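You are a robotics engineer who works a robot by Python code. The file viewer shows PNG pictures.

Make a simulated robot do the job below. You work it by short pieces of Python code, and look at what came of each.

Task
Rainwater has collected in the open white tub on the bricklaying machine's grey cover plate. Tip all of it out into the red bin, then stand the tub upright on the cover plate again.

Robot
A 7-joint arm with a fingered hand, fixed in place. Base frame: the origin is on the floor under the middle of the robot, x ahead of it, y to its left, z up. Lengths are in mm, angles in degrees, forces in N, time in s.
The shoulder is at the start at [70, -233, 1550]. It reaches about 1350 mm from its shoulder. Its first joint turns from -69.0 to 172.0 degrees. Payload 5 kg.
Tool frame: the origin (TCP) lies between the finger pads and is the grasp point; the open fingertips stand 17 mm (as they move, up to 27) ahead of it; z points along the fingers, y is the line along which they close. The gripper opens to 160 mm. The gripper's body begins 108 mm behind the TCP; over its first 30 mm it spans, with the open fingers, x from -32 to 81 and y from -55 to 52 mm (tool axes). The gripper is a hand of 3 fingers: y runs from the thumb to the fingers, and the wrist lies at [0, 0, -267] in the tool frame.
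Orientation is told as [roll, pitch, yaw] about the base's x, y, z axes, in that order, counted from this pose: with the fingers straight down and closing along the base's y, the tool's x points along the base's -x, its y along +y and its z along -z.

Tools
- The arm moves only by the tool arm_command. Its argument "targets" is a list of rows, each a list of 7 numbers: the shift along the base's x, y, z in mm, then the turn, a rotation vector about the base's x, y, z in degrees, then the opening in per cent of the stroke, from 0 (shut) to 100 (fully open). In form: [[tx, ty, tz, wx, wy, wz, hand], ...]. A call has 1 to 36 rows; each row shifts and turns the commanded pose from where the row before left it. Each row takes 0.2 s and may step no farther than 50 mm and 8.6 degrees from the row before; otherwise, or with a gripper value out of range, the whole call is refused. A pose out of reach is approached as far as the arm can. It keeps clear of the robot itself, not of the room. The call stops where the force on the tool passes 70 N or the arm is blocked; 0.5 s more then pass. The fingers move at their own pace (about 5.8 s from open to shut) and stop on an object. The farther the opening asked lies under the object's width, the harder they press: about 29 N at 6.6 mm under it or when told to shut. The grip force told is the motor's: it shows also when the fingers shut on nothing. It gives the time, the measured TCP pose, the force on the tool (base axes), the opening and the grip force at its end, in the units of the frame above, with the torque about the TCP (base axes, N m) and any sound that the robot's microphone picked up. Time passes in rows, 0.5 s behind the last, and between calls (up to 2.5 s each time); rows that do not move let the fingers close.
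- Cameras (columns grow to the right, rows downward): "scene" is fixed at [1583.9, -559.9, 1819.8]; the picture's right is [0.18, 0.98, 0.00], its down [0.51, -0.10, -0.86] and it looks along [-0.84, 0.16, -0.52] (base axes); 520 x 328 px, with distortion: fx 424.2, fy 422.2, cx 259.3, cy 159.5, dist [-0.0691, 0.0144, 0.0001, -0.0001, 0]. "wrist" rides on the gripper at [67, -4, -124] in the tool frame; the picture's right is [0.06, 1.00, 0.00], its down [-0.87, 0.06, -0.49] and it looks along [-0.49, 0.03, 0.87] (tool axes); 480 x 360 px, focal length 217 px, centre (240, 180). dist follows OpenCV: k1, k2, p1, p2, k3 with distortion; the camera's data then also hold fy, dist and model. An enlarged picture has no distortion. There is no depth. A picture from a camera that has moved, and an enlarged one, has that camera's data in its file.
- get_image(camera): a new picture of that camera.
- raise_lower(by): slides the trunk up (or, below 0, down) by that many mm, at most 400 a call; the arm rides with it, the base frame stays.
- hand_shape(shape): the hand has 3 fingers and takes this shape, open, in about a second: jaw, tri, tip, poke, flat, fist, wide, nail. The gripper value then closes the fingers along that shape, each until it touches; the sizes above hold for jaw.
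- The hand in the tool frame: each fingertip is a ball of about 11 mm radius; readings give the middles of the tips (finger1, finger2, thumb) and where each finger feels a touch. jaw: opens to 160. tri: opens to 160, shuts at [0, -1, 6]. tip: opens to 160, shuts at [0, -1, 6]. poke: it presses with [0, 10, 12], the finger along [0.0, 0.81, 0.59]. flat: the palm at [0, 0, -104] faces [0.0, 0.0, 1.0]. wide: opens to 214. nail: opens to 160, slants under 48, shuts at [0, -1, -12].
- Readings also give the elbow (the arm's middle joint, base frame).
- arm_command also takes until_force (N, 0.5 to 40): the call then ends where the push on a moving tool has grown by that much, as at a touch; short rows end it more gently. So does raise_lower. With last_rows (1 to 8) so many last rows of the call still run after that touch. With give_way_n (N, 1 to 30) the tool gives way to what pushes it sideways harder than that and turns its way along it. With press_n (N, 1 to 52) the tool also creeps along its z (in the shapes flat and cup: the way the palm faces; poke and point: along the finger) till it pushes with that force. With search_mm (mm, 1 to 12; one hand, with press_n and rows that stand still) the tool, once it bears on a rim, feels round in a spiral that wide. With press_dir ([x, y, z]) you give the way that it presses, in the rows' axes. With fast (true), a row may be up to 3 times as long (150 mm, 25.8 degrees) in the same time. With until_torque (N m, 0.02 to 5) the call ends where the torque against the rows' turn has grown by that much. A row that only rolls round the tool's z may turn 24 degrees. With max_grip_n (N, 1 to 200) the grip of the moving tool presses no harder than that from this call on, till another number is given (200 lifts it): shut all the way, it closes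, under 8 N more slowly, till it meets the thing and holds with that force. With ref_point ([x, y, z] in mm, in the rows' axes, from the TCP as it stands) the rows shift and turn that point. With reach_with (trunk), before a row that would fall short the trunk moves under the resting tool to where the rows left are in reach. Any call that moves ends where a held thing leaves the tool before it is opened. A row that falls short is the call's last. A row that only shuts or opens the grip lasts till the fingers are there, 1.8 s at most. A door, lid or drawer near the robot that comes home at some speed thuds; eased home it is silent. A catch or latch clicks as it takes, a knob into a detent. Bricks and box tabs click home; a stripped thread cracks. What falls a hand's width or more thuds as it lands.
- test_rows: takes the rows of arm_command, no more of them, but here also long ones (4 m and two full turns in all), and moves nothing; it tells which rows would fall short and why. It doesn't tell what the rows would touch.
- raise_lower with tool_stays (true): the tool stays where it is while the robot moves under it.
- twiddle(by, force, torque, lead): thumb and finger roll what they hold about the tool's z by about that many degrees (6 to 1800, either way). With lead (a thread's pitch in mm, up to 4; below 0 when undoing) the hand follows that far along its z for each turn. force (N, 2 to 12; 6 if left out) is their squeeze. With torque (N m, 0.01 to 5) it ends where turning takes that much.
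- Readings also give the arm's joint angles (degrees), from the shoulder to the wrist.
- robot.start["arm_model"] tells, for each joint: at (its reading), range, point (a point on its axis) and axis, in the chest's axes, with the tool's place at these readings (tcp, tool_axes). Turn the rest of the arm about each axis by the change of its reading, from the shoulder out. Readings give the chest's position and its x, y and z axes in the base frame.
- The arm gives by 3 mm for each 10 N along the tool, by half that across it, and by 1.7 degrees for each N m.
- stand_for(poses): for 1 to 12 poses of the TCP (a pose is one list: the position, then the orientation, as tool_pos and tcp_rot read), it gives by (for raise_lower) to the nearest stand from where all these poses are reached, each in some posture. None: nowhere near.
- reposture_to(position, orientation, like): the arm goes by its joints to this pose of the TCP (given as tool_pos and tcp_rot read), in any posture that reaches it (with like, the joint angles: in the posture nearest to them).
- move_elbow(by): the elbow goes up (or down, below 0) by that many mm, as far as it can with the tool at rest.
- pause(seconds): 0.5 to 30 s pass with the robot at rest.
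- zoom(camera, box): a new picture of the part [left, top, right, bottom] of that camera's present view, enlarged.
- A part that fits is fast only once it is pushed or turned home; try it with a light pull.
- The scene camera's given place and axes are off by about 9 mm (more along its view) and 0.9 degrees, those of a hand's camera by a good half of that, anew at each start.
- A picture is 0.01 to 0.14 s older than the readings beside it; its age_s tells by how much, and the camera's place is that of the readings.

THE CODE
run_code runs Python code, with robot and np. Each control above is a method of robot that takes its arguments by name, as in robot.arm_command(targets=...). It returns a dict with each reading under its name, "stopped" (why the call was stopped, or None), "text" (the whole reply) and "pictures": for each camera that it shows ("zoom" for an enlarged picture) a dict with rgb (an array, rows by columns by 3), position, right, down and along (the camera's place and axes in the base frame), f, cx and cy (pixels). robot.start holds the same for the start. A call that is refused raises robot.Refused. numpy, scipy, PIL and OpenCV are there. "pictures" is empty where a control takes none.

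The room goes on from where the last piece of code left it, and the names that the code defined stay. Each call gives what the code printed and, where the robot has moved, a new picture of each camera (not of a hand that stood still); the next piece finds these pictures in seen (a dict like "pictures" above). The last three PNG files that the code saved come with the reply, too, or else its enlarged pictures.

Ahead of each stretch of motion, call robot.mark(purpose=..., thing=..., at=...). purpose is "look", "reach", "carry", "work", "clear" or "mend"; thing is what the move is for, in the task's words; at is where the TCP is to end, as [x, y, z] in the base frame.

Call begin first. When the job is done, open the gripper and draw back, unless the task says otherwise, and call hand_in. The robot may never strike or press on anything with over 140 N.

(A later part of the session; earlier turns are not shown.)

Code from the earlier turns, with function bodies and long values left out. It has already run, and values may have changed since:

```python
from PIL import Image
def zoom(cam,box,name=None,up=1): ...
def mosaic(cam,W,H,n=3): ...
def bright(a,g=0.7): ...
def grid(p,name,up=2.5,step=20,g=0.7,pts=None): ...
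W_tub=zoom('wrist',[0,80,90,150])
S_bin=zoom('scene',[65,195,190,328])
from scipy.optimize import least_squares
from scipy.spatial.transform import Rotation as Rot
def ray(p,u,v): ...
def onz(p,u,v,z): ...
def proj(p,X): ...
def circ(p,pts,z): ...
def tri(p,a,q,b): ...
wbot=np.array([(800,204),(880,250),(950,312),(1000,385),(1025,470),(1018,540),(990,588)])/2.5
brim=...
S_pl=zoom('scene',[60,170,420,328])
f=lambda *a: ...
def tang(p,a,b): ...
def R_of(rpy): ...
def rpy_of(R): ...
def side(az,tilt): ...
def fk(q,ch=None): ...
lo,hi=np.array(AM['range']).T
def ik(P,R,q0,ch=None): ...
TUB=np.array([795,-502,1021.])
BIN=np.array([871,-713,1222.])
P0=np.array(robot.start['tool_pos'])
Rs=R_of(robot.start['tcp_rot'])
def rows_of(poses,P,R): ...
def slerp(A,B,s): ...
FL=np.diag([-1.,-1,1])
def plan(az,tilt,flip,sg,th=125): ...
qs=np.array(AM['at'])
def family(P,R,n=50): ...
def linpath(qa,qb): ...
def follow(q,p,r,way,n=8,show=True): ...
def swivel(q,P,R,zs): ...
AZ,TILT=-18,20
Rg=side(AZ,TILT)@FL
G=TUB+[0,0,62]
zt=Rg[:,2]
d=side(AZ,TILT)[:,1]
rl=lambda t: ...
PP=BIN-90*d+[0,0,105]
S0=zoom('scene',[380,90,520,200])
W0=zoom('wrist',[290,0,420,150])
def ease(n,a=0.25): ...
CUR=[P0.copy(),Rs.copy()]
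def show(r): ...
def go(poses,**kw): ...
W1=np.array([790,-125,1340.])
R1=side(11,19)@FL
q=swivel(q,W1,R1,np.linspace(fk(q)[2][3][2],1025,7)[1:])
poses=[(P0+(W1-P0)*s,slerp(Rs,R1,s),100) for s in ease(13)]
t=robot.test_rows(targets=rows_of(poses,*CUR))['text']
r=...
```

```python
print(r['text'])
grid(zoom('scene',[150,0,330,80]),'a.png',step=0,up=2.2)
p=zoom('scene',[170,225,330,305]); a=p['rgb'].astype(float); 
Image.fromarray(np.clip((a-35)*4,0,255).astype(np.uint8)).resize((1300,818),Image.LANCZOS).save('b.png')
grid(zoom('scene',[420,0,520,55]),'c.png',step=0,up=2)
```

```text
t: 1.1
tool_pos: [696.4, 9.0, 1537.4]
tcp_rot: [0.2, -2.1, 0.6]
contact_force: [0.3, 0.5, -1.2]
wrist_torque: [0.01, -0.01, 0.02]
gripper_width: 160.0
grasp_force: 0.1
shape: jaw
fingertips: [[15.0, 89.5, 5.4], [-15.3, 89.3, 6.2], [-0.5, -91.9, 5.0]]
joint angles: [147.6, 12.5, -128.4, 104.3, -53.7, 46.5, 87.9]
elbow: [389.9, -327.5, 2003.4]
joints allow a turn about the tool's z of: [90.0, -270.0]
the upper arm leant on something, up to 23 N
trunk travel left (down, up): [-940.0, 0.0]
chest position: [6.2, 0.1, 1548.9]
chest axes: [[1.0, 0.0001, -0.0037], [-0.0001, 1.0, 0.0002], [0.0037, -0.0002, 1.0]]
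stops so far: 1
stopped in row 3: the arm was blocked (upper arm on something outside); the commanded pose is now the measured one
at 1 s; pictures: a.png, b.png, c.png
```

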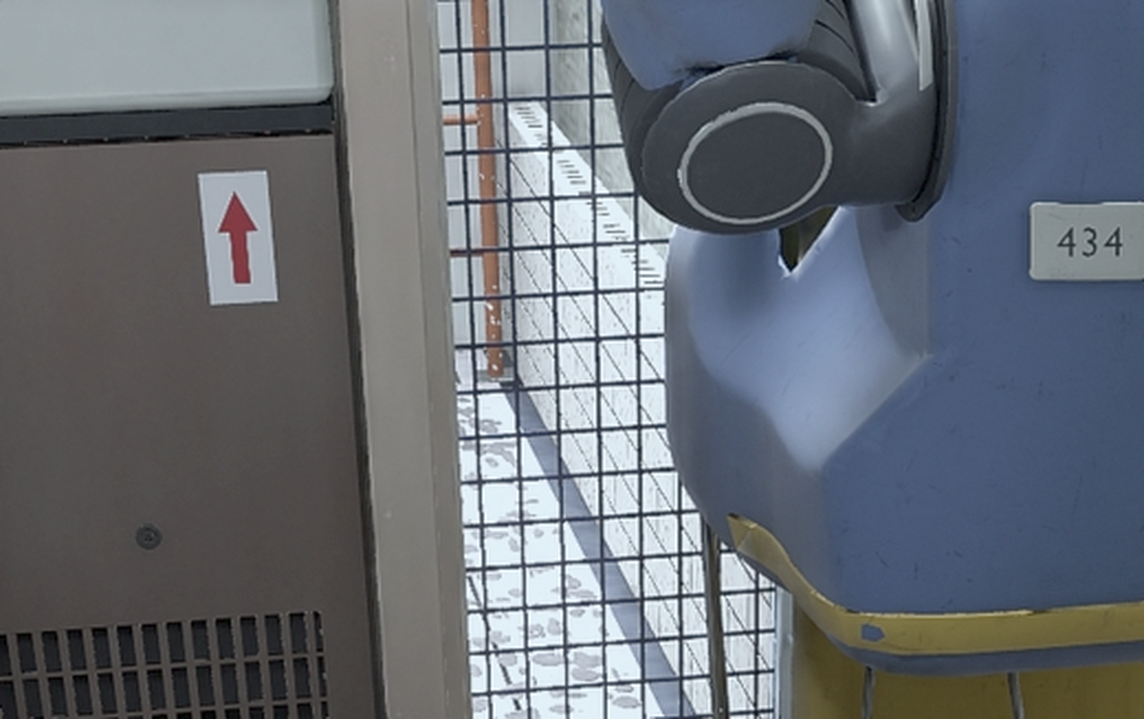

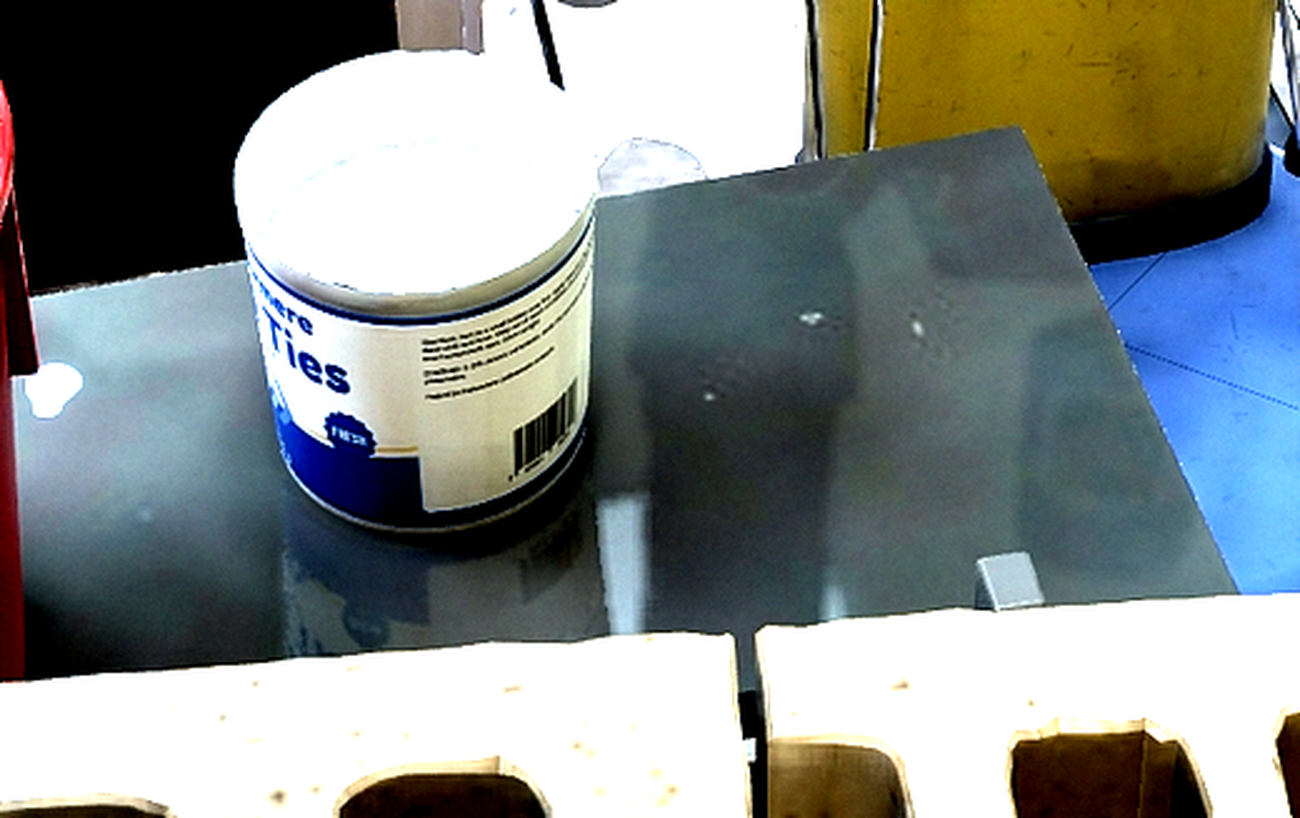

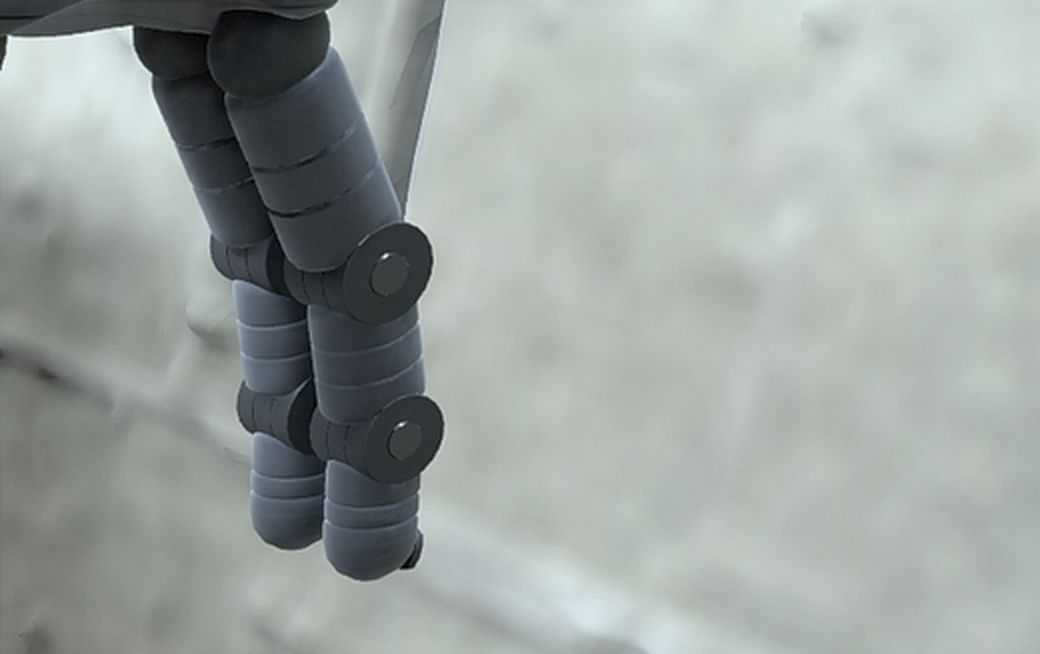

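```python
CH=np.array(r['chest position']); CA=np.array(r['chest axes']).T
q=np.array(r['joint angles']); print(fk(q)[0],fk(q)[2][3])
swivel(q,*fk(q)[:2],fk(q)[2][3][2]+np.array([15,25,35]))
robot.mark(purpose='mend',thing='upper arm, clear of the machine',at=r['tool_pos'])
r=robot.move_elbow(by=33); print(r['text'])
```

```text
[ 691.4   12.9 1540.7] [ 387.1 -321.5 2006. ]
   [ 150.2   10.6 -132.5  104.8  -47.7   48.    90.2] [ 369.  -305.2 2020.9]
   [ 152.     9.1 -135.5  105.2  -43.1   49.    92. ] [ 355.8 -292.  2030.9]
   [ 154.     7.4 -138.8  105.5  -37.9   50.    94.2] [ 341.5 -276.2 2040.9]
t: 2.2
tool_pos: [699.0, 6.3, 1538.3]
tcp_rot: [0.2, -2.0, 0.5]
contact_force: [1.0, 0.0, -0.4]
wrist_torque: [0.01, -0.02, -0.02]
gripper_width: 160.0
grasp_force: 0.1
shape: jaw
fingertips: [[15.0, 89.5, 5.4], [-15.3, 89.3, 6.2], [-0.5, -91.9, 5.0]]
joint angles: [153.4, 7.8, -138.0, 105.2, -39.4, 49.8, 93.6]
elbow: [346.3, -282.2, 2035.4]
the upper arm leant on something, up to 10 N
trunk travel left (down, up): [-940.0, 0.0]
chest position: [6.6, -3.2, 1549.2]
chest axes: [[1.0, 0.0, -0.0039], [0.0, 1.0, 0.002], [0.0039, -0.002, 1.0]]
stops so far: 1
at 2 s; pictures: scene, wrist
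```

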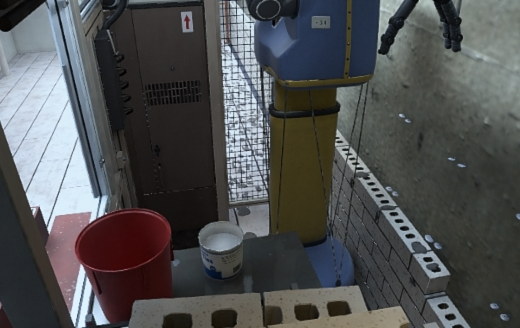

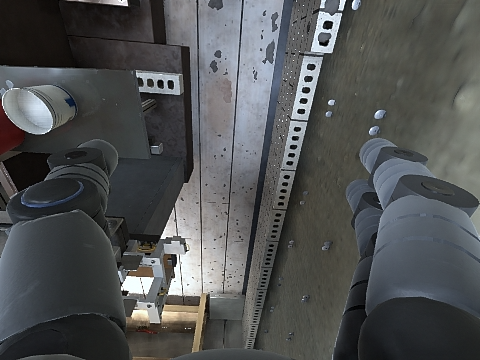

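```python
robot.mark(purpose='reach',thing='white tub',at=[float(v) for v in G])
r=robot.raise_lower(by=-350,until_force=12); print(r['text'])
def sync(r):
    global CH,CA,q
    CH=np.array(r['chest position']); CA=np.array(r['chest axes']).T; q=np.array(r['joint angles'])
    CUR[:]=[np.array(r['tool_pos']),R_of(r['tcp_rot'])]
sync(r)
```

```text
t: 24.5
tool_pos: [697.7, 7.7, 1188.5]
tcp_rot: [0.2, -2.0, 0.5]
contact_force: [0.0, -0.6, 0.0]
wrist_torque: [0.01, 0.01, 0.0]
gripper_width: 160.0
grasp_force: 0.1
shape: jaw
fingertips: [[15.0, 89.5, 5.4], [-15.3, 89.3, 6.2], [-0.5, -91.9, 5.0]]
joint angles: [153.4, 7.5, -138.3, 105.3, -38.7, 49.7, 94.0]
elbow: [346.4, -280.3, 1690.7]
trunk travel left (down, up): [-590.0, 350.0]
chest position: [3.9, -2.4, 1202.5]
chest axes: [[1.0, 0.0, -0.0037], [0.0, 1.0, 0.002], [0.0037, -0.002, 1.0]]
stops so far: 1
at 25 s; pictures: scene, wrist
```

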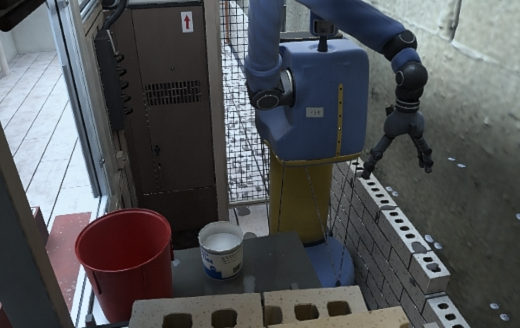

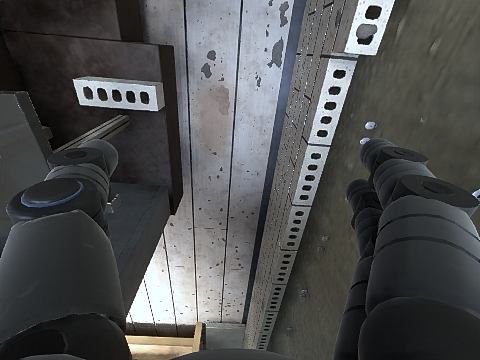

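```python
w0=robot.start['pictures']['wrist'];w1=seen['wrist']
print('deck corner',tri(w0,(181.7,56.7),w1,(160,44.5)),'brick corner',tri(w0,(179,84),w1,(155,85.5)),'plate corner',tri(w0,(134,80),w1,(15,94)))
zd=tri(w0,(181.7,56.7),w1,(160,44.5))[0][2]
print('cabinet foot',onz(S_pl,*f(420,447),zd),onz(S_pl,*f(505,437),zd))
xc=onz(S_pl,*f(505,437),zd)[0]
def onx(p,u,v,x):
    d=ray(p,u,v); return p['position']+d*(x-p['position'][0])/d[0]
print('cabinet edge',onx(S_pl,*f(612,380),xc),onx(S_pl,*f(597,20),xc))
for W,az,tl in (([800,-125,1215],11,2),([800,-125,1215],11,0),([800,-110,1200],13,3)):
    W=np.array(W,float);R1=side(az,tl)@FL
    poses=[(CUR[0]+(W-CUR[0])*s,slerp(CUR[1],R1,s),100) for s in ease(24)]
    print(robot.test_rows(targets=rows_of(poses,*CUR))['text'].split('\n')[0])
    qq=follow(q,*CUR,poses[3::4],n=3)
    qq=swivel(qq,W,R1,np.linspace(fk(qq)[2][3][2],775,7)[1:])
```

```text
deck corner (array([ 642.5, -308.7,  300.9]), np.float64(2.9)) brick corner (array([ 765.9, -292.3,  463.4]), np.float64(2.7)) plate corner (array([ 698.8, -275.3, 1019.3]), np.float64(1.8))
cabinet foot [-235.2 -687.5  300.9] [-234.6 -557.9  300.9]
cabinet edge [-234.6 -388.2  387.5] [-234.6 -385.5  990.6]
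every row is in reach
[ 705.3   -2.1 1190.5] [ 154.6    9.1 -139.   108.1  -37.8   42.5   93.8] 0.0 [ 333.3 -296.6 1695.3]
[ 726.1  -29.2 1195.9] [ 158.4   12.8 -140.3  117.5  -35.8   21.3   94.7] 0.0 [ 298.2 -333.4 1706.7]
[ 748.9  -58.6 1201.8] [ 160.1   15.8 -143.   126.8  -34.    -4.2   94.4] 0.0 [ 281.9 -363.7 1706.8]
[ 771.6  -88.1 1207.6] [ 157.7   18.4 -147.   133.7  -31.6  -32.5   91.4] 0.0 [ 301.5 -390.4 1690.2]
[ 792.4 -115.2 1213. ] [ 148.5   28.  -147.   136.3  -24.1  -59.2   74. ] 0.0 [ 359.1 -478.2 1617.3]
[ 800. -125. 1215.] [ 142.    36.3 -147.   136.2   -2.5  -66.8   45.7] 0.1 [ 379.  -548.6 1549.6]
   [ 126.6   48.7 -125.7  136.2  -13.1  -67.    36. ] [ 397.1 -633.7 1420.5]
   [105.4  54.7 -99.5 136.1 -22.4 -67.5  27.8] [ 411.4 -669.4 1291.5]
   [ 81.5  54.2 -70.7 136.  -31.3 -68.2  19.7] [ 422.8 -667.2 1162.4]
   [ 61.2  47.3 -45.2 135.9 -40.5 -69.1  11.1] [ 431.8 -626.7 1033.3]
   [ 46.9  34.  -24.1 135.8 -51.  -70.5   0.7] [ 437.6 -533.6  904.2]
   [ 36.7   2.3   3.2 135.4 -69.5 -74.1 -21.9] [ 433.6 -256.5  775.9]
every row is in reach
[ 705.3   -2.1 1190.5] [ 154.6    9.1 -139.   108.2  -37.8   42.3   93.8] 0.0 [ 333.  -296.8 1695.4]
[ 726.1  -29.2 1195.9] [ 158.5   12.9 -140.2  117.9  -35.8   20.6   94.9] 0.0 [ 297.3 -333.8 1707. ]
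[ 748.9  -58.6 1201.8] [ 160.1   15.8 -143.1  127.4  -34.1   -5.6   94.8] 0.0 [ 281.9 -363.3 1707. ]
[ 771.6  -88.1 1207.6] [ 157.3   18.4 -147.   134.2  -31.8  -34.8   91.8] 0.0 [ 305.1 -389.6 1688.7]
[ 792.4 -115.2 1213. ] [ 147.3   28.8 -147.   136.6  -21.9  -62.1   71.3] 0.1 [ 365.8 -484.4 1608.7]
[ 800. -125. 1215.] [ 138.7   38.7 -147.   136.3    9.8  -68.8   31.9] 0.2 [ 389.5 -567.  1521.5]
   [ 123.6   50.  -126.7  136.3    1.8  -68.6   21.2] [ 400.5 -642.8 1397.2]
   [ 102.8   55.7 -101.4  136.3   -5.6  -68.6   12.2] [ 407.9 -675.4 1272.8]
   [ 79.2  55.4 -73.5 136.2 -12.8 -68.9   3.4] [ 412.6 -673.9 1148.4]
   [ 59.   49.1 -48.8 136.2 -20.1 -69.3  -5.9] [ 414.4 -638.  1023.9]
   [ 44.5  37.2 -28.7 136.1 -28.1 -70.  -16.9] [ 412.8 -557.4  899.5]
   [ 34.2  15.6  -9.  136.  -39.1 -71.4 -34.1] [ 403.3 -377.8  775.2]
every row is in reach
[ 705.3   -1.  1189.4] [ 154.4    9.1 -139.   108.1  -37.7   42.5   93.8] 0.0 [ 334.4 -296.5 1694.7]
[ 726.1  -25.  1191.7] [ 157.9   12.8 -140.1  117.5  -35.5   21.2   94.5] 0.0 [ 302.3 -333.1 1704.8]
[ 748.9  -51.1 1194.2] [ 159.3   15.8 -142.8  126.7  -33.4   -4.4   93.9] 0.0 [ 289.3 -363.4 1703.7]
[ 771.6  -77.3 1196.8] [ 156.5   18.5 -146.6  133.5  -30.3  -32.7   90.1] 0.0 [ 311.9 -391.  1684.8]
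[ 792.4 -101.3 1199.1] [ 146.9   28.2 -147.   136.1  -20.1  -59.    69.9] 0.1 [ 370.  -479.2 1608.8]
[ 800. -110. 1200.] [ 139.9   36.2 -147.   135.9    2.7  -65.8   40.5] 0.1 [ 391.8 -547.7 1538.4]
   [ 124.8   48.2 -126.   135.9   -8.2  -65.9   31.4] [ 406.5 -630.9 1411.2]
   [ 104.1   54.2 -100.4  135.9  -17.8  -66.2   23.6] [ 417.2 -666.2 1284. ]
   [ 80.8  53.9 -72.4 135.8 -26.9 -66.8  16. ] [ 425.1 -664.9 1156.8]
   [ 60.7  47.3 -47.1 135.7 -36.5 -67.7   8.1] [ 430.3 -626.5 1029.5]
   [ 46.4  34.7 -26.2 135.5 -47.5 -69.   -1.4] [ 432.4 -538.   902.3]
   [ 36.2   7.   -1.2 135.2 -66.7 -72.1 -18.6] [ 427.5 -300.2  775.4]
at 25 s; pictures: scene, wrist
```

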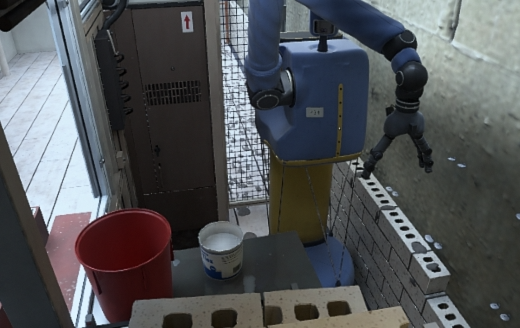

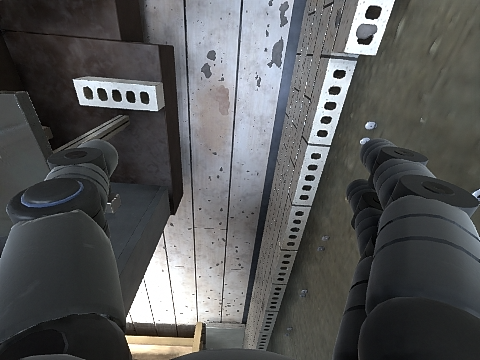

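```python
W1=np.array([800,-125,1215.]);R1=side(11,0.5)@FL
poses=[(CUR[0]+(W1-CUR[0])*s,slerp(CUR[1],R1,s),100) for s in ease(30,0.3)]
t=robot.test_rows(targets=rows_of(poses,*CUR))['text']; print(t.split('\n')[0])
if t.startswith('every'):
    robot.mark(purpose='reach',thing='white tub',at=[float(v) for v in G])
    r=go(poses); print(r['text']); sync(r)
    swivel(q,*fk(q)[:2],np.linspace(fk(q)[2][3][2],775,7)[1:])
```

```text
every row is in reach
t: 31.8
tool_pos: [799.9, -123.2, 1216.8]
tcp_rot: [40.6, -89.6, -29.7]
contact_force: [0.9, 0.2, -1.0]
wrist_torque: [-0.02, 0.0, 0.02]
gripper_width: 160.0
grasp_force: 0.0
shape: jaw
fingertips: [[15.0, 89.5, 5.4], [-15.3, 89.3, 6.2], [-0.5, -91.9, 5.0]]
joint angles: [122.4, 50.1, -120.8, 137.0, -10.8, -69.3, 30.5]
elbow: [405.9, -644.1, 1391.4]
joints allow a turn about the tool's z of: [160.0, -220.0]
trunk travel left (down, up): [-590.0, 350.0]
chest position: [4.5, -4.4, 1198.0]
chest axes: [[1.0, 0.0, -0.0036], [0.0, 1.0, 0.0042], [0.0036, -0.0042, 1.0]]
stops so far: 1
   [ 105.4   54.4 -100.2  137.   -17.1  -69.6   23.3] [ 414.6 -669.5 1285.4]
   [ 86.5  54.7 -77.9 136.9 -23.2 -69.9  16.3] [ 422.9 -671.3 1183.4]
   [ 69.   51.  -56.9 136.9 -29.2 -70.4   8.9] [ 429.1 -650.4 1081.3]
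   [ 55.1  43.5 -38.9 136.8 -35.5 -71.    0.8] [ 432.6 -603.5  979.2]
   [ 44.6  32.1 -23.3 136.8 -42.5 -71.9  -9.3] [ 432.6 -519.3  877.1]
   [ 36.1  11.7  -5.9 136.6 -51.6 -73.5 -26.4] [ 423.4 -343.7  775.2]
at 32 s; pictures: scene, wrist
```

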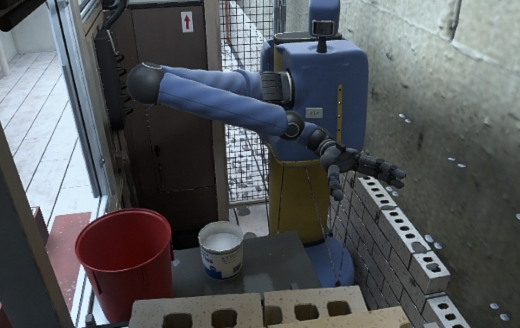

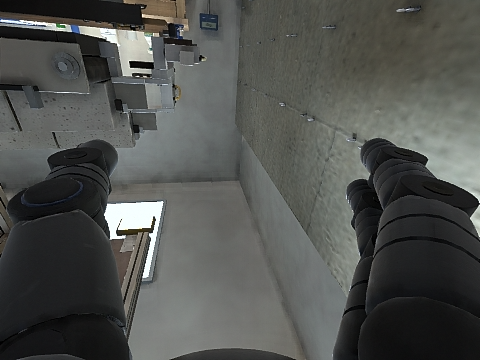

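```python
robot.mark(purpose='reach',thing='white tub',at=[float(v) for v in G])
r=robot.move_elbow(by=float(775-r['elbow'][2])); print(r['text']); sync(r)
Image.fromarray(bright(mosaic('wrist',480,360))[::-1,::-1]).save('mw.png')
```

```text
Traceback (most recent call last):
  File "code19", line 3, in <module>
    r=robot.move_elbow(by=float(775-r['elbow'][2])); print(r['text']); sync(r)
Refused: -616.4000000000001 is not a number from -400 to 400
at 32 s; pictures: none, as the robot has not moved
```

```python
r=robot.move_elbow(by=-400); show(r); sync(r)
if not r['stopped'] and r['elbow'][2]<1150:
    r=robot.move_elbow(by=float(775-r['elbow'][2])); sync(r)
print(r['text'])
Image.fromarray(bright(mosaic('wrist',480,360))[::-1,::-1]).save('mw.png')
```

```text
{'stopped': None, 't': 36.0, 'tool_pos': [799.7, -123.0, 1215.5], 'tcp_rot': [29.1, -89.4, -17.9], 'contact_force': [-0.1, 0.0, -0.1], 'wrist_torque': [0.01, -0.02, -0.02], 'gripper_width': 160.0, 'grasp_force': 0.0, 'joint angles': [55.8, 44.1, -40.1, 136.8, -34.9, -70.9, 1.1], 'elbow': [431.6, -606.9, 988.3]}
t: 38.6
tool_pos: [799.2, -123.2, 1216.0]
tcp_rot: [42.9, -89.5, -31.9]
contact_force: [-0.2, 0.4, -0.1]
wrist_torque: [0.0, 0.02, -0.01]
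gripper_width: 160.0
grasp_force: 0.0
shape: jaw
fingertips: [[15.0, 89.5, 5.4], [-15.3, 89.3, 6.2], [-0.5, -91.9, 5.0]]
joint angles: [35.5, 11.6, -6.0, 136.7, -49.6, -73.4, -28.3]
elbow: [422.8, -341.5, 773.0]
trunk travel left (down, up): [-590.0, 350.0]
chest position: [3.4, -4.0, 1200.5]
chest axes: [[1.0, -0.0001, -0.0037], [0.0001, 1.0, 0.003], [0.0037, -0.003, 1.0]]
stops so far: 1
at 39 s; pictures: scene, wrist, mw.png
```

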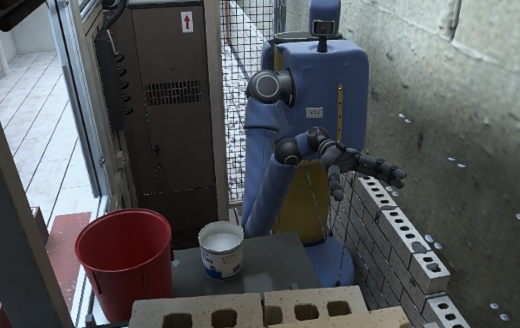

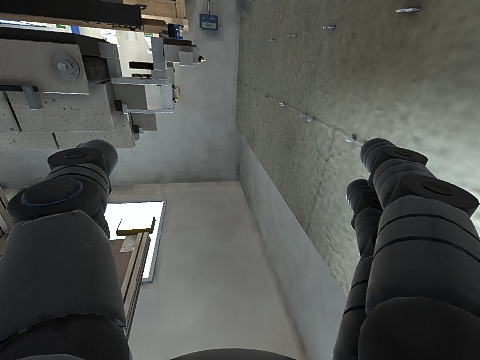

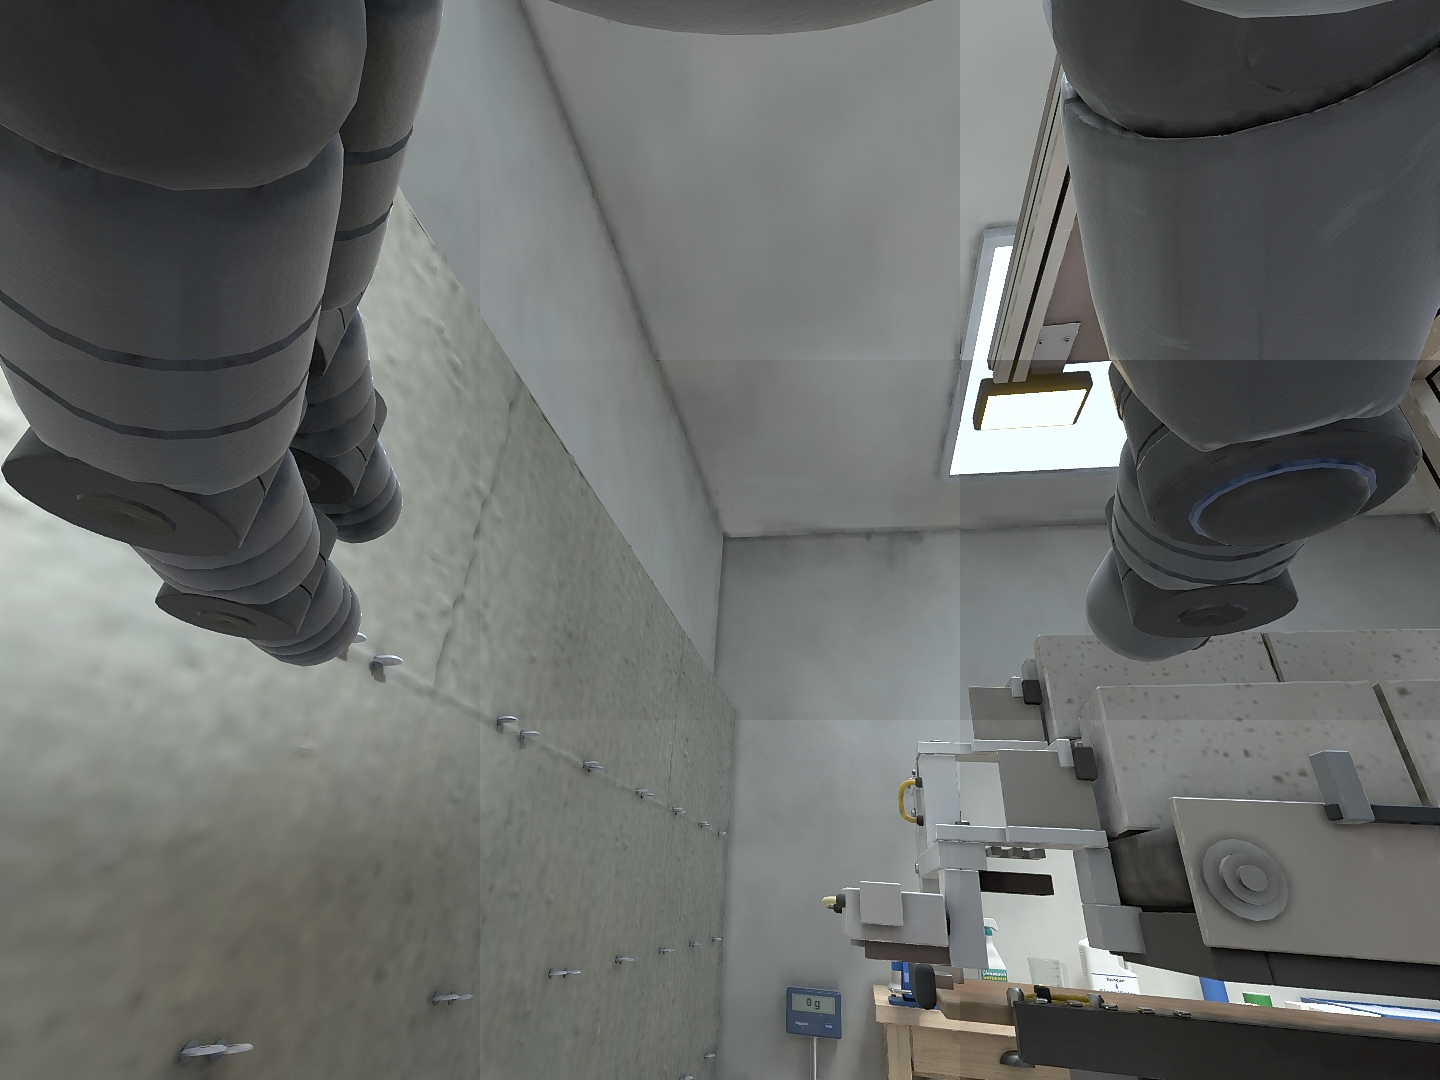

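```python
w2=seen['wrist']
print('brick',tri(w2,(114,130.7),S_pl,f(1072,642)),'sensor',tri(w2,(42.3,108.3),S_pl,f(852,632)))
robot.mark(purpose='reach',thing='white tub',at=[float(v) for v in G])
r=robot.raise_lower(by=270,tool_stays=True); print(r['text']); sync(r)
```

```text
brick (array([1140.4, -310.1, 1288.7]), np.float64(4.7)) sensor (array([1076.6, -389.5, 1237.4]), np.float64(16.6))
t: 43.2
tool_pos: [798.8, -120.9, 1215.5]
tcp_rot: [36.1, -89.5, -25.1]
contact_force: [0.2, 1.1, 0.5]
wrist_torque: [-0.01, 0.01, 0.01]
gripper_width: 160.0
grasp_force: 0.1
shape: jaw
fingertips: [[15.0, 89.5, 5.4], [-15.3, 89.3, 6.2], [-0.5, -91.9, 5.0]]
joint angles: [5.1, 15.2, -19.2, 129.5, 9.6, -41.3, -80.1]
elbow: [154.0, -367.7, 932.0]
trunk travel left (down, up): [-860.0, 80.0]
chest position: [2.5, -4.2, 1468.5]
chest axes: [[1.0, 0.0, -0.0025], [0.0, 1.0, 0.003], [0.0025, -0.003, 1.0]]
stops so far: 1
at 43 s; pictures: scene, wrist
```

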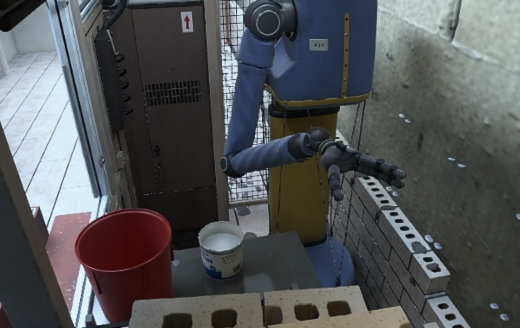

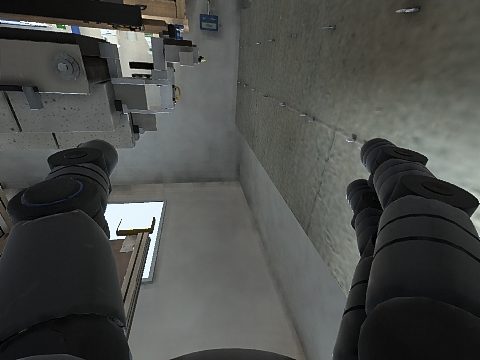

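```python
def hand_pts(open_=True):
    ch=[(25,-117,17),(68,-55,17),(84,-20,14),(92,5,12)] if open_ else [(25,-117,17),(59,-53,17),(66,-15,14),(64,14,12)]
    out=[]
    for x,sg in ((0,-1),(16,1),(-16,1)):
        for a,b in zip(ch[:-1],ch[1:]):
            for s in np.linspace(0,1,5):
                y,z,rr=np.array(a)*(1-s)+np.array(b)*s; out.append((x,sg*y,z,rr))
    for x in (-35,81):
        for y in (-55,0,55):
            for z in (-108,-138): out.append((x,y,z,0))
    for z in (-170,-220,-267): out.append((0,0,z,55))
    return np.array(out,float)
def cyl_d(X,c,rad,z0,z1):
    dr=np.linalg.norm(X[:,:2]-c[:2],axis=1)-rad; dz=np.maximum(z0-X[:,2],X[:,2]-z1)
    return np.where((dr>0)&(dz>0),np.hypot(dr,dz),np.maximum(dr,dz))
def plate_d(X):
    e=np.maximum(np.array([699,-825,1008])-X,X-np.array([960,-274,1021])); return np.where((e<=0).all(1),e.max(1),np.linalg.norm(np.maximum(e,0),axis=1))
def clear(P,R,open_=True):
    H=hand_pts(open_);X=H[:,:3]@R.T+P
    return [round((v-H[:,3]).min()) for v in (cyl_d(X,TUB,55,1021,1128),cyl_d(X,BIN,100,1021,BIN[2]),plate_d(X))]
def bez(pts,ss):
    pts=np.array(pts,float);T=np.linspace(0,1,400);C=[]
    for t in T:
        a=pts
        while len(a)>1: a=a[:-1]*(1-t)+a[1:]*t
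        C.append(a[0])
    C=np.array(C);L=np.r_[0,np.cumsum(np.linalg.norm(np.diff(C,axis=0),axis=1))]
    return np.c_[[np.interp(np.array(ss)*L[-1],L,C[:,k]) for k in range(3)]].T
TUB=np.array([797,-500,1021.]);G=TUB+[0,0,62]
PRE=G-100*zt+[0,0,8]
ss=ease(15);pts=bez([CUR[0],[740,-300,1215],PRE-70*zt+[0,0,35],PRE],ss)
poses=[(p,slerp(CUR[1],Rg,min(1,s*1.1)),100) for p,s in zip(pts,ss)]
for p,R,_ in poses: print(p,clear(p,R))
rest=[(G,Rg,100),(G+[0,0,245],Rg,100),(PP,Rg,100),(PP,rl(45),100),(PP+20*d,rl(90),100),(PP+40*d,rl(140),100),(PP,rl(60),100),(PP,Rg,100),(G+[0,0,245],Rg,100),(G,Rg,100)]
print(robot.test_rows(targets=rows_of(poses+rest,*CUR))['text'].split('\n')[0])
follow(q,*CUR,poses[4::5]+rest,n=4);
```

```text
[ 797.3 -125.4 1215.5] [235, 389, 137]
[ 792.8 -138.8 1215.3] [221, 376, 132]
[ 784.9 -161.1 1214.9] [199, 354, 127]
[ 773.3 -192.2 1213.6] [170, 326, 126]
[ 760.3 -225.1 1211.5] [141, 297, 132]
[ 747.  -257.9 1208.5] [116, 270, 141]
[ 733.6 -290.5 1204.4] [96, 246, 150]
[ 720.3 -323.  1199.2] [81, 224, 156]
[ 707.7 -355.4 1192.3] [72, 205, 145]
[ 696.6 -387.9 1183.2] [69, 189, 135]
[ 688.6 -420.1 1170.7] [71, 174, 122]
[ 688.1 -448.4 1153.9] [74, 159, 104]
[ 695.9 -464.  1138.2] [69, 143, 89]
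[ 704.4 -469.7 1128.4] [61, 133, 79]
[ 707.6 -471.  1125.2] [58, 130, 75]
every row is in reach
[ 760.3 -225.1 1211.5] [  1.   18.5 -12.5 134.8  12.5 -50.6 -79. ] 0.0 [ 113.5 -403.7  934.3]
[ 696.6 -387.9 1183.2] [ -6.7  25.1  -0.3 139.5  14.1 -62.3 -73.4] 0.0 [  44.9 -472.1  959.3]
[ 707.6 -471.  1125.2] [ -9.5  28.5   4.7 132.9  10.1 -60.5 -65.7] 0.0 [  22.7 -504.5  977.2]
[ 797. -500. 1083.] [ -2.2  28.3   2.8 120.3   6.4 -54.4 -63.2] 0.0 [  86.  -501.8  974.1]
[ 797. -500. 1328.] [ 31.1  -4.6  36.6 129.  -44.2 -84.4 -70.4] 0.2 [ 383.3 -210.9 1004.2]
[ 898.8 -627.4 1327. ] [ 35.4   8.4  35.9 109.9 -38.6 -74.  -71.6] 0.0 [ 411.5 -337.7 1036.4]
[ 898.8 -627.4 1327. ] [ 39.4  -0.3  40.1 110.7 -19.7 -76.4 -53.9] 0.0 [ 445.9 -255.4 1053.7]
[ 892.6 -646.4 1327. ] [ 45.5  -6.3  45.8 110.5  -1.3 -77.6 -35.9] 0.0 [ 485.4 -198.8 1094.6]
[ 886.5 -665.4 1327. ] [ 52.8 -10.   50.8 109.6  20.6 -77.8 -14.8] 0.0 [ 525.7 -165.4 1150.8]
[ 898.8 -627.4 1327. ] [ 40.7  -2.3  40.9 110.9 -13.  -76.7 -47.3] 0.0 [ 454.9 -235.6 1061.6]
[ 898.8 -627.4 1327. ] [ 35.2   8.7  35.7 109.9 -38.9 -73.9 -71. ] 0.0 [ 410.4 -340.1 1036.2]
[ 797. -500. 1328.] [ 31.1  -4.7  36.5 129.  -43.5 -84.4 -71.1] 0.0 [ 383.  -209.9 1004.1]
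[ 797. -500. 1083.] [  2.4   5.7  18.9 120.3  -4.6 -54.3 -82.4] 0.0 [ 125.9 -301.8  913.3]
at 43 s; pictures: scene, wrist
```

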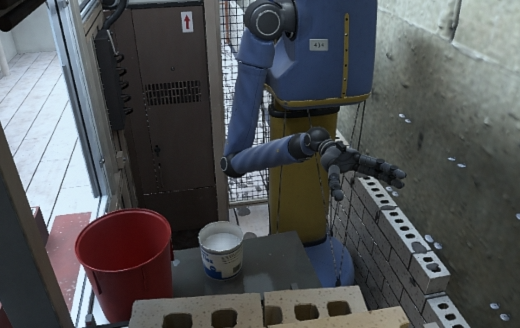

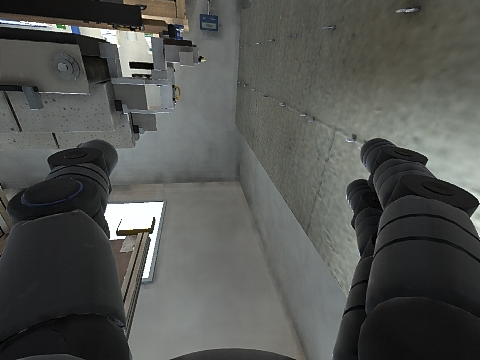

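```python
robot.mark(purpose='reach',thing='white tub',at=[float(v) for v in G])
r=go(poses); print(r['text'])
def ring(c,rad,z,n=36): a=np.linspace(0,2*np.pi,n,endpoint=False); return np.c_[c[0]+rad*np.cos(a),c[1]+rad*np.sin(a),np.full(n,z)]
W3=zoom('wrist',[130,0,350,165]); print(W3['f'],W3['position'])
grid(W3,'a.png',pts=proj(W3,np.r_[ring(TUB,54.5,1128),ring(TUB,49.5,1021),ring(BIN,100.5,1222)]))
```

```text
t: 46.4
tool_pos: [705.8, -474.1, 1128.5]
tcp_rot: [-0.5, -69.9, -17.7]
contact_force: [0.6, -0.6, -0.8]
wrist_torque: [-0.02, -0.01, -0.02]
gripper_width: 160.0
grasp_force: 0.0
shape: jaw
fingertips: [[15.0, 89.5, 5.4], [-15.3, 89.3, 6.2], [-0.5, -91.9, 5.0]]
joint angles: [-9.9, 29.3, 4.1, 134.1, 12.0, -61.2, -66.7]
elbow: [26.4, -511.7, 979.9]
joints allow a turn about the tool's z of: [180.0, -120.0]
trunk travel left (down, up): [-860.0, 80.0]
chest position: [1.9, -6.1, 1469.5]
chest axes: [[1.0, -0.0001, -0.0018], [0.0001, 1.0, 0.0043], [0.0018, -0.0043, 1.0]]
stops so far: 1
473.8 [ 572.8 -433.5 1108.1]
at 46 s; pictures: scene, wrist, a.png
```

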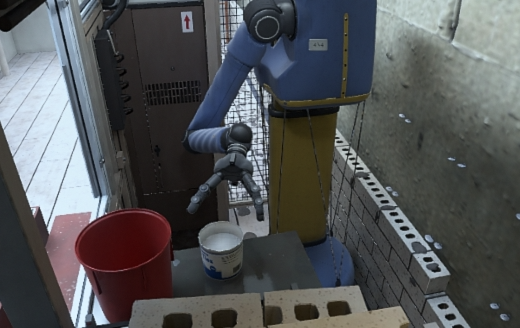

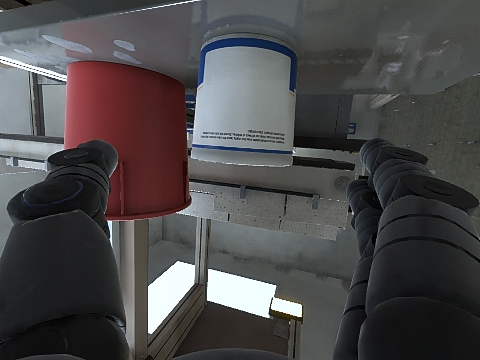

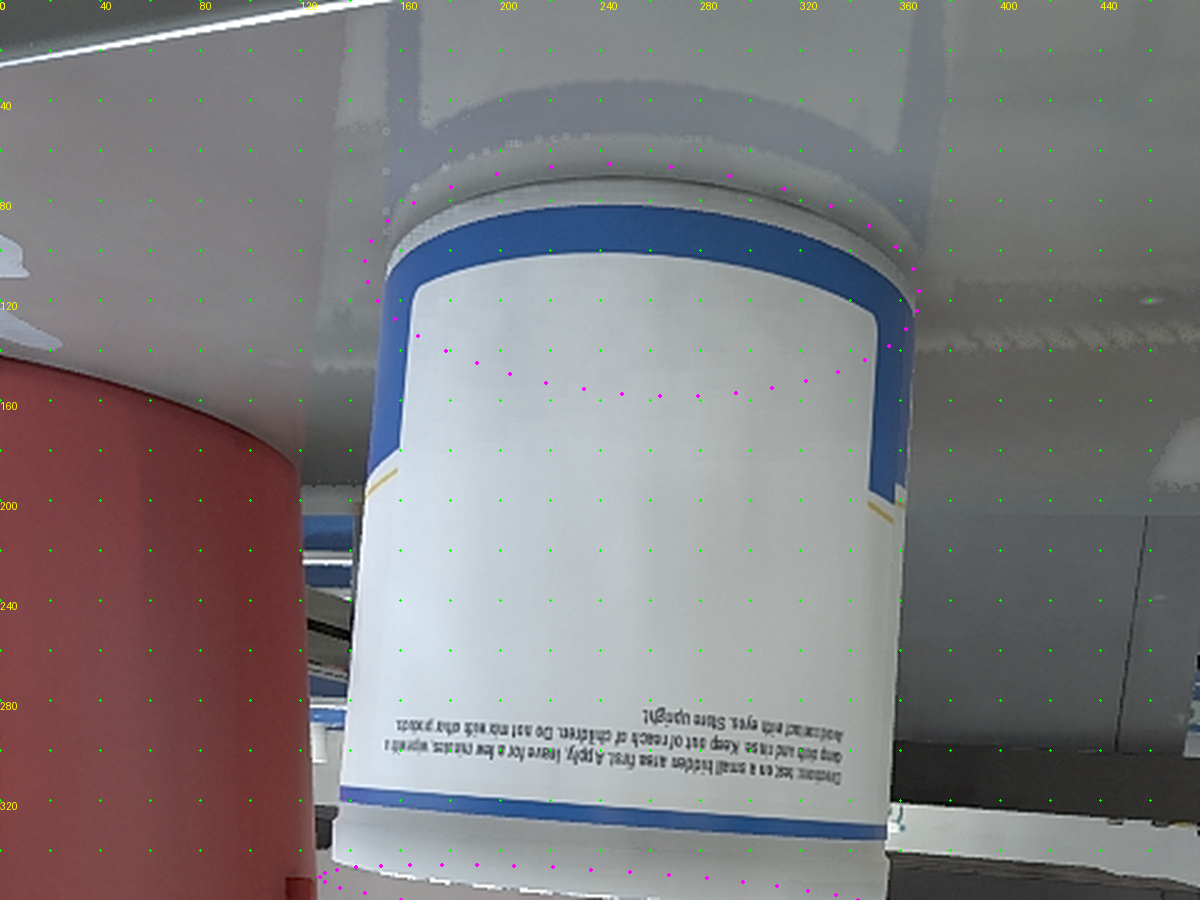

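```python
W4=zoom('wrist',[50,30,310,225])
grid(W4,'a.png',step=0,pts=proj(W4,np.r_[ring(TUB,54.5,1128),ring(TUB,49.5,1021),ring(BIN,100.5,1222),ring(BIN,83,1021)]))
pt=[tang(W3,(380,330),(342,780)),tang(W3,(913,340),(888,820))]
for z in (1030,1083,1110): print(z,[round((np.r_[TUB[:2],z]-o)@n,1) for o,n in pt])
b3=np.array([(400,250),(450,212),(530,185),(620,176),(720,185),(800,208),(870,245),(905,280)])/2.5
for z in (1017,1019,1021,1023): print(z,circ(W3,b3,z),circ(W_tub,wbot,z))
```

```text
1030 [np.float64(-46.5), np.float64(49.1)]
1083 [np.float64(-49.5), np.float64(51.7)]
1110 [np.float64(-51.0), np.float64(53.0)]
1017 (array([ 807.4, -501.4,   47.6]), np.float64(0.6)) (array([ 800.8, -501.8,   49.2]), np.float64(0.4))
1019 (array([ 802.2, -500. ,   46.6]), np.float64(0.6)) (array([ 800.2, -500.2,   49.1]), np.float64(0.4))
1021 (array([ 797.1, -498.5,   45.5]), np.float64(0.6)) (array([ 799.7, -498.7,   48.9]), np.float64(0.4))
1023 (array([ 791.9, -497. ,   44.5]), np.float64(0.6)) (array([ 799.2, -497.1,   48.8]), np.float64(0.4))
at 46 s; pictures: a.png
```

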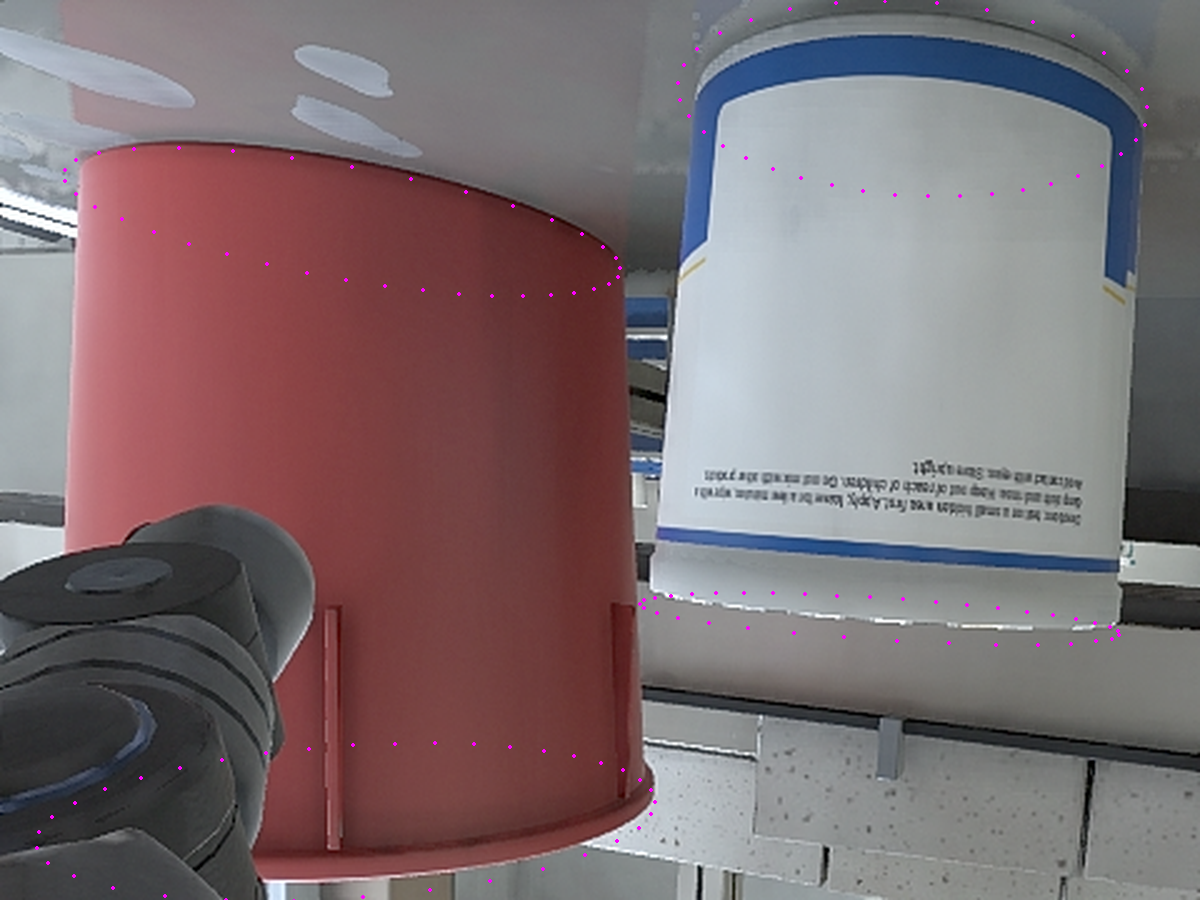

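```python
br=np.array([(270,880),(350,880),(430,874),(510,859),(580,838),(630,812),(654,782)])/2.5
bs=np.array([(110,152),(200,142),(300,149),(400,166),(500,194),(580,226),(618,255)])/2.5
for z in (1210,1214,1218,1222): print(z,circ(W4,br,z),circ(S_bin,brim,z))
print(circ(W4,bs,1020))
TUB=np.array([801,-500,1020.]);G=np.array([799.5,-499.5,1081.])
CUR[0]=np.array(r['tool_pos'])
ss=ease(8,0.35)
poses=[(CUR[0]+(G-CUR[0])*s,Rg,100-16*max(0,(i-2)/5)) for i,s in enumerate(ss)]
robot.mark(purpose='reach',thing='white tub',at=[float(v) for v in G])
r=go(poses); show(r)
if not r['stopped'] and np.linalg.norm(np.array(r['tool_pos'])-G)<5 and np.linalg.norm(r['contact_force'])<3:
    r=go([(G,Rg,50)]*3,max_grip_n=20); print(r['text'])
grid(zoom('scene',[170,190,280,290]),'a.png',step=0,up=2)
```

```text
1210 (array([ 853. , -698.3,   95. ]), np.float64(2.0)) (array([ 854.8, -719.4,  102.5]), np.float64(1.0))
1214 (array([ 864. , -708.7,   98.7]), np.float64(2.1)) (array([ 859.6, -718.4,  101.8]), np.float64(1.0))
1218 (array([ 875. , -719.1,  102.5]), np.float64(2.2)) (array([ 864.4, -717.3,  101.1]), np.float64(1.0))
1222 (array([ 885.9, -729.5,  106.2]), np.float64(2.3)) (array([ 869.2, -716.3,  100.4]), np.float64(1.0))
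(array([ 864.4, -703.5,   76.8]), np.float64(1.1))
{'stopped': None, 't': 49.2, 'tool_pos': [800.3, -497.3, 1077.8], 'tcp_rot': [-0.6, -69.9, -17.6], 'contact_force': [-0.3, 0.5, 0.3], 'wrist_torque': [0.0, 0.0, 0.01], 'gripper_width': 132.9, 'grasp_force': 0.0, 'joint angles': [-2.2, 29.2, 1.0, 120.7, 9.2, -54.7, -64.2], 'elbow': [89.7, -507.6, 978.4]}
t: 51.0
tool_pos: [801.0, -497.5, 1078.2]
tcp_rot: [-0.8, -69.9, -17.4]
contact_force: [0.4, 3.5, -0.8]
mean force: [0.32, 1.33, -0.01]
wrist_torque: [-0.01, 0.0, -0.03]
gripper_width: 93.6
grasp_force: 20.5
shape: jaw
fingertips: [[14.7, 55.5, 6.7], [-15.5, 56.1, 5.8], [-0.5, -62.7, 4.8]]
touch: [[15.7, 47.9, 5.9], [-15.3, 48.5, 6.3], [-1.7, -53.8, 4.9]]
joint angles: [-2.2, 29.2, 1.0, 120.7, 9.3, -54.8, -64.3]
elbow: [89.7, -507.6, 978.4]
joints allow a turn about the tool's z of: [110.0, -140.0]
trunk travel left (down, up): [-860.0, 80.0]
chest position: [3.9, -5.3, 1468.6]
chest axes: [[1.0, 0.0001, -0.0024], [-0.0001, 1.0, 0.0042], [0.0024, -0.0042, 1.0]]
stops so far: 1
at 51 s; pictures: scene, wrist, a.png
```

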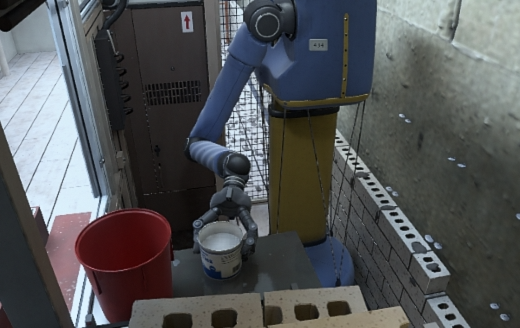

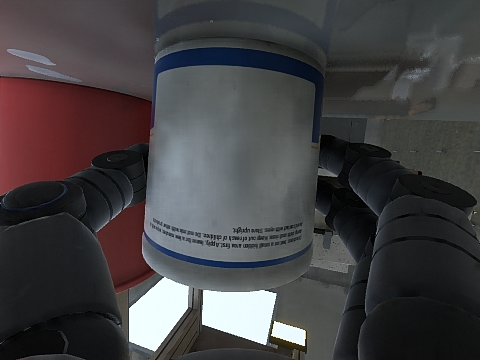

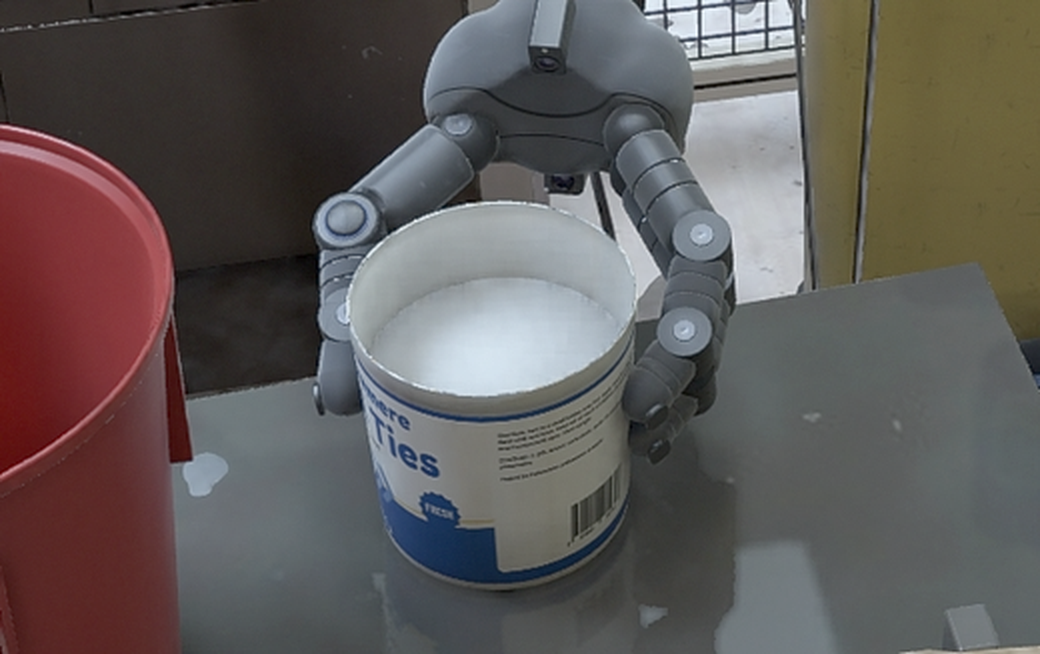

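```python
Pg=np.array(r['tool_pos']);Rgm=R_of(r['tcp_rot']); wg=seen['wrist']['rgb'].copy()
BIN=np.array([866,-713,1216.])
tb=Rgm.T@(TUB-Pg); ta=Rgm.T@np.array([0,0,1.]); print(tb,ta)
robot.mark(purpose='carry',thing='white tub',at=[892,-628,1330])
r=go([(G+np.array([0,0,100])*s,Rg,50) for s in ease(8,0.45)]); print(r['text'])
```

```text
[54.4 -2.1 20.7] [-0.9 -0.  -0.3]
t: 53.0
tool_pos: [800.8, -499.3, 1178.9]
tcp_rot: [-0.5, -69.9, -17.7]
contact_force: [0.9, 0.5, -9.9]
wrist_torque: [0.01, 0.01, 0.0]
gripper_width: 93.5
grasp_force: 19.8
shape: jaw
fingertips: [[14.9, 54.4, 6.2], [-15.5, 56.1, 5.8], [-0.5, -62.7, 4.8]]
touch: [[14.8, 46.7, 5.8], [-15.1, 48.2, 5.6], [-0.8, -53.2, 5.0]]
joint angles: [3.6, 29.9, 6.7, 126.2, -5.9, -65.4, -54.8]
elbow: [134.9, -513.5, 988.7]
joints allow a turn about the tool's z of: [90.0, -160.0]
trunk travel left (down, up): [-860.0, 80.0]
chest position: [4.4, -7.1, 1468.9]
chest axes: [[1.0, 0.0, -0.0033], [0.0, 1.0, 0.0049], [0.0033, -0.0049, 1.0]]
stops so far: 1
at 53 s; pictures: scene, wrist
```

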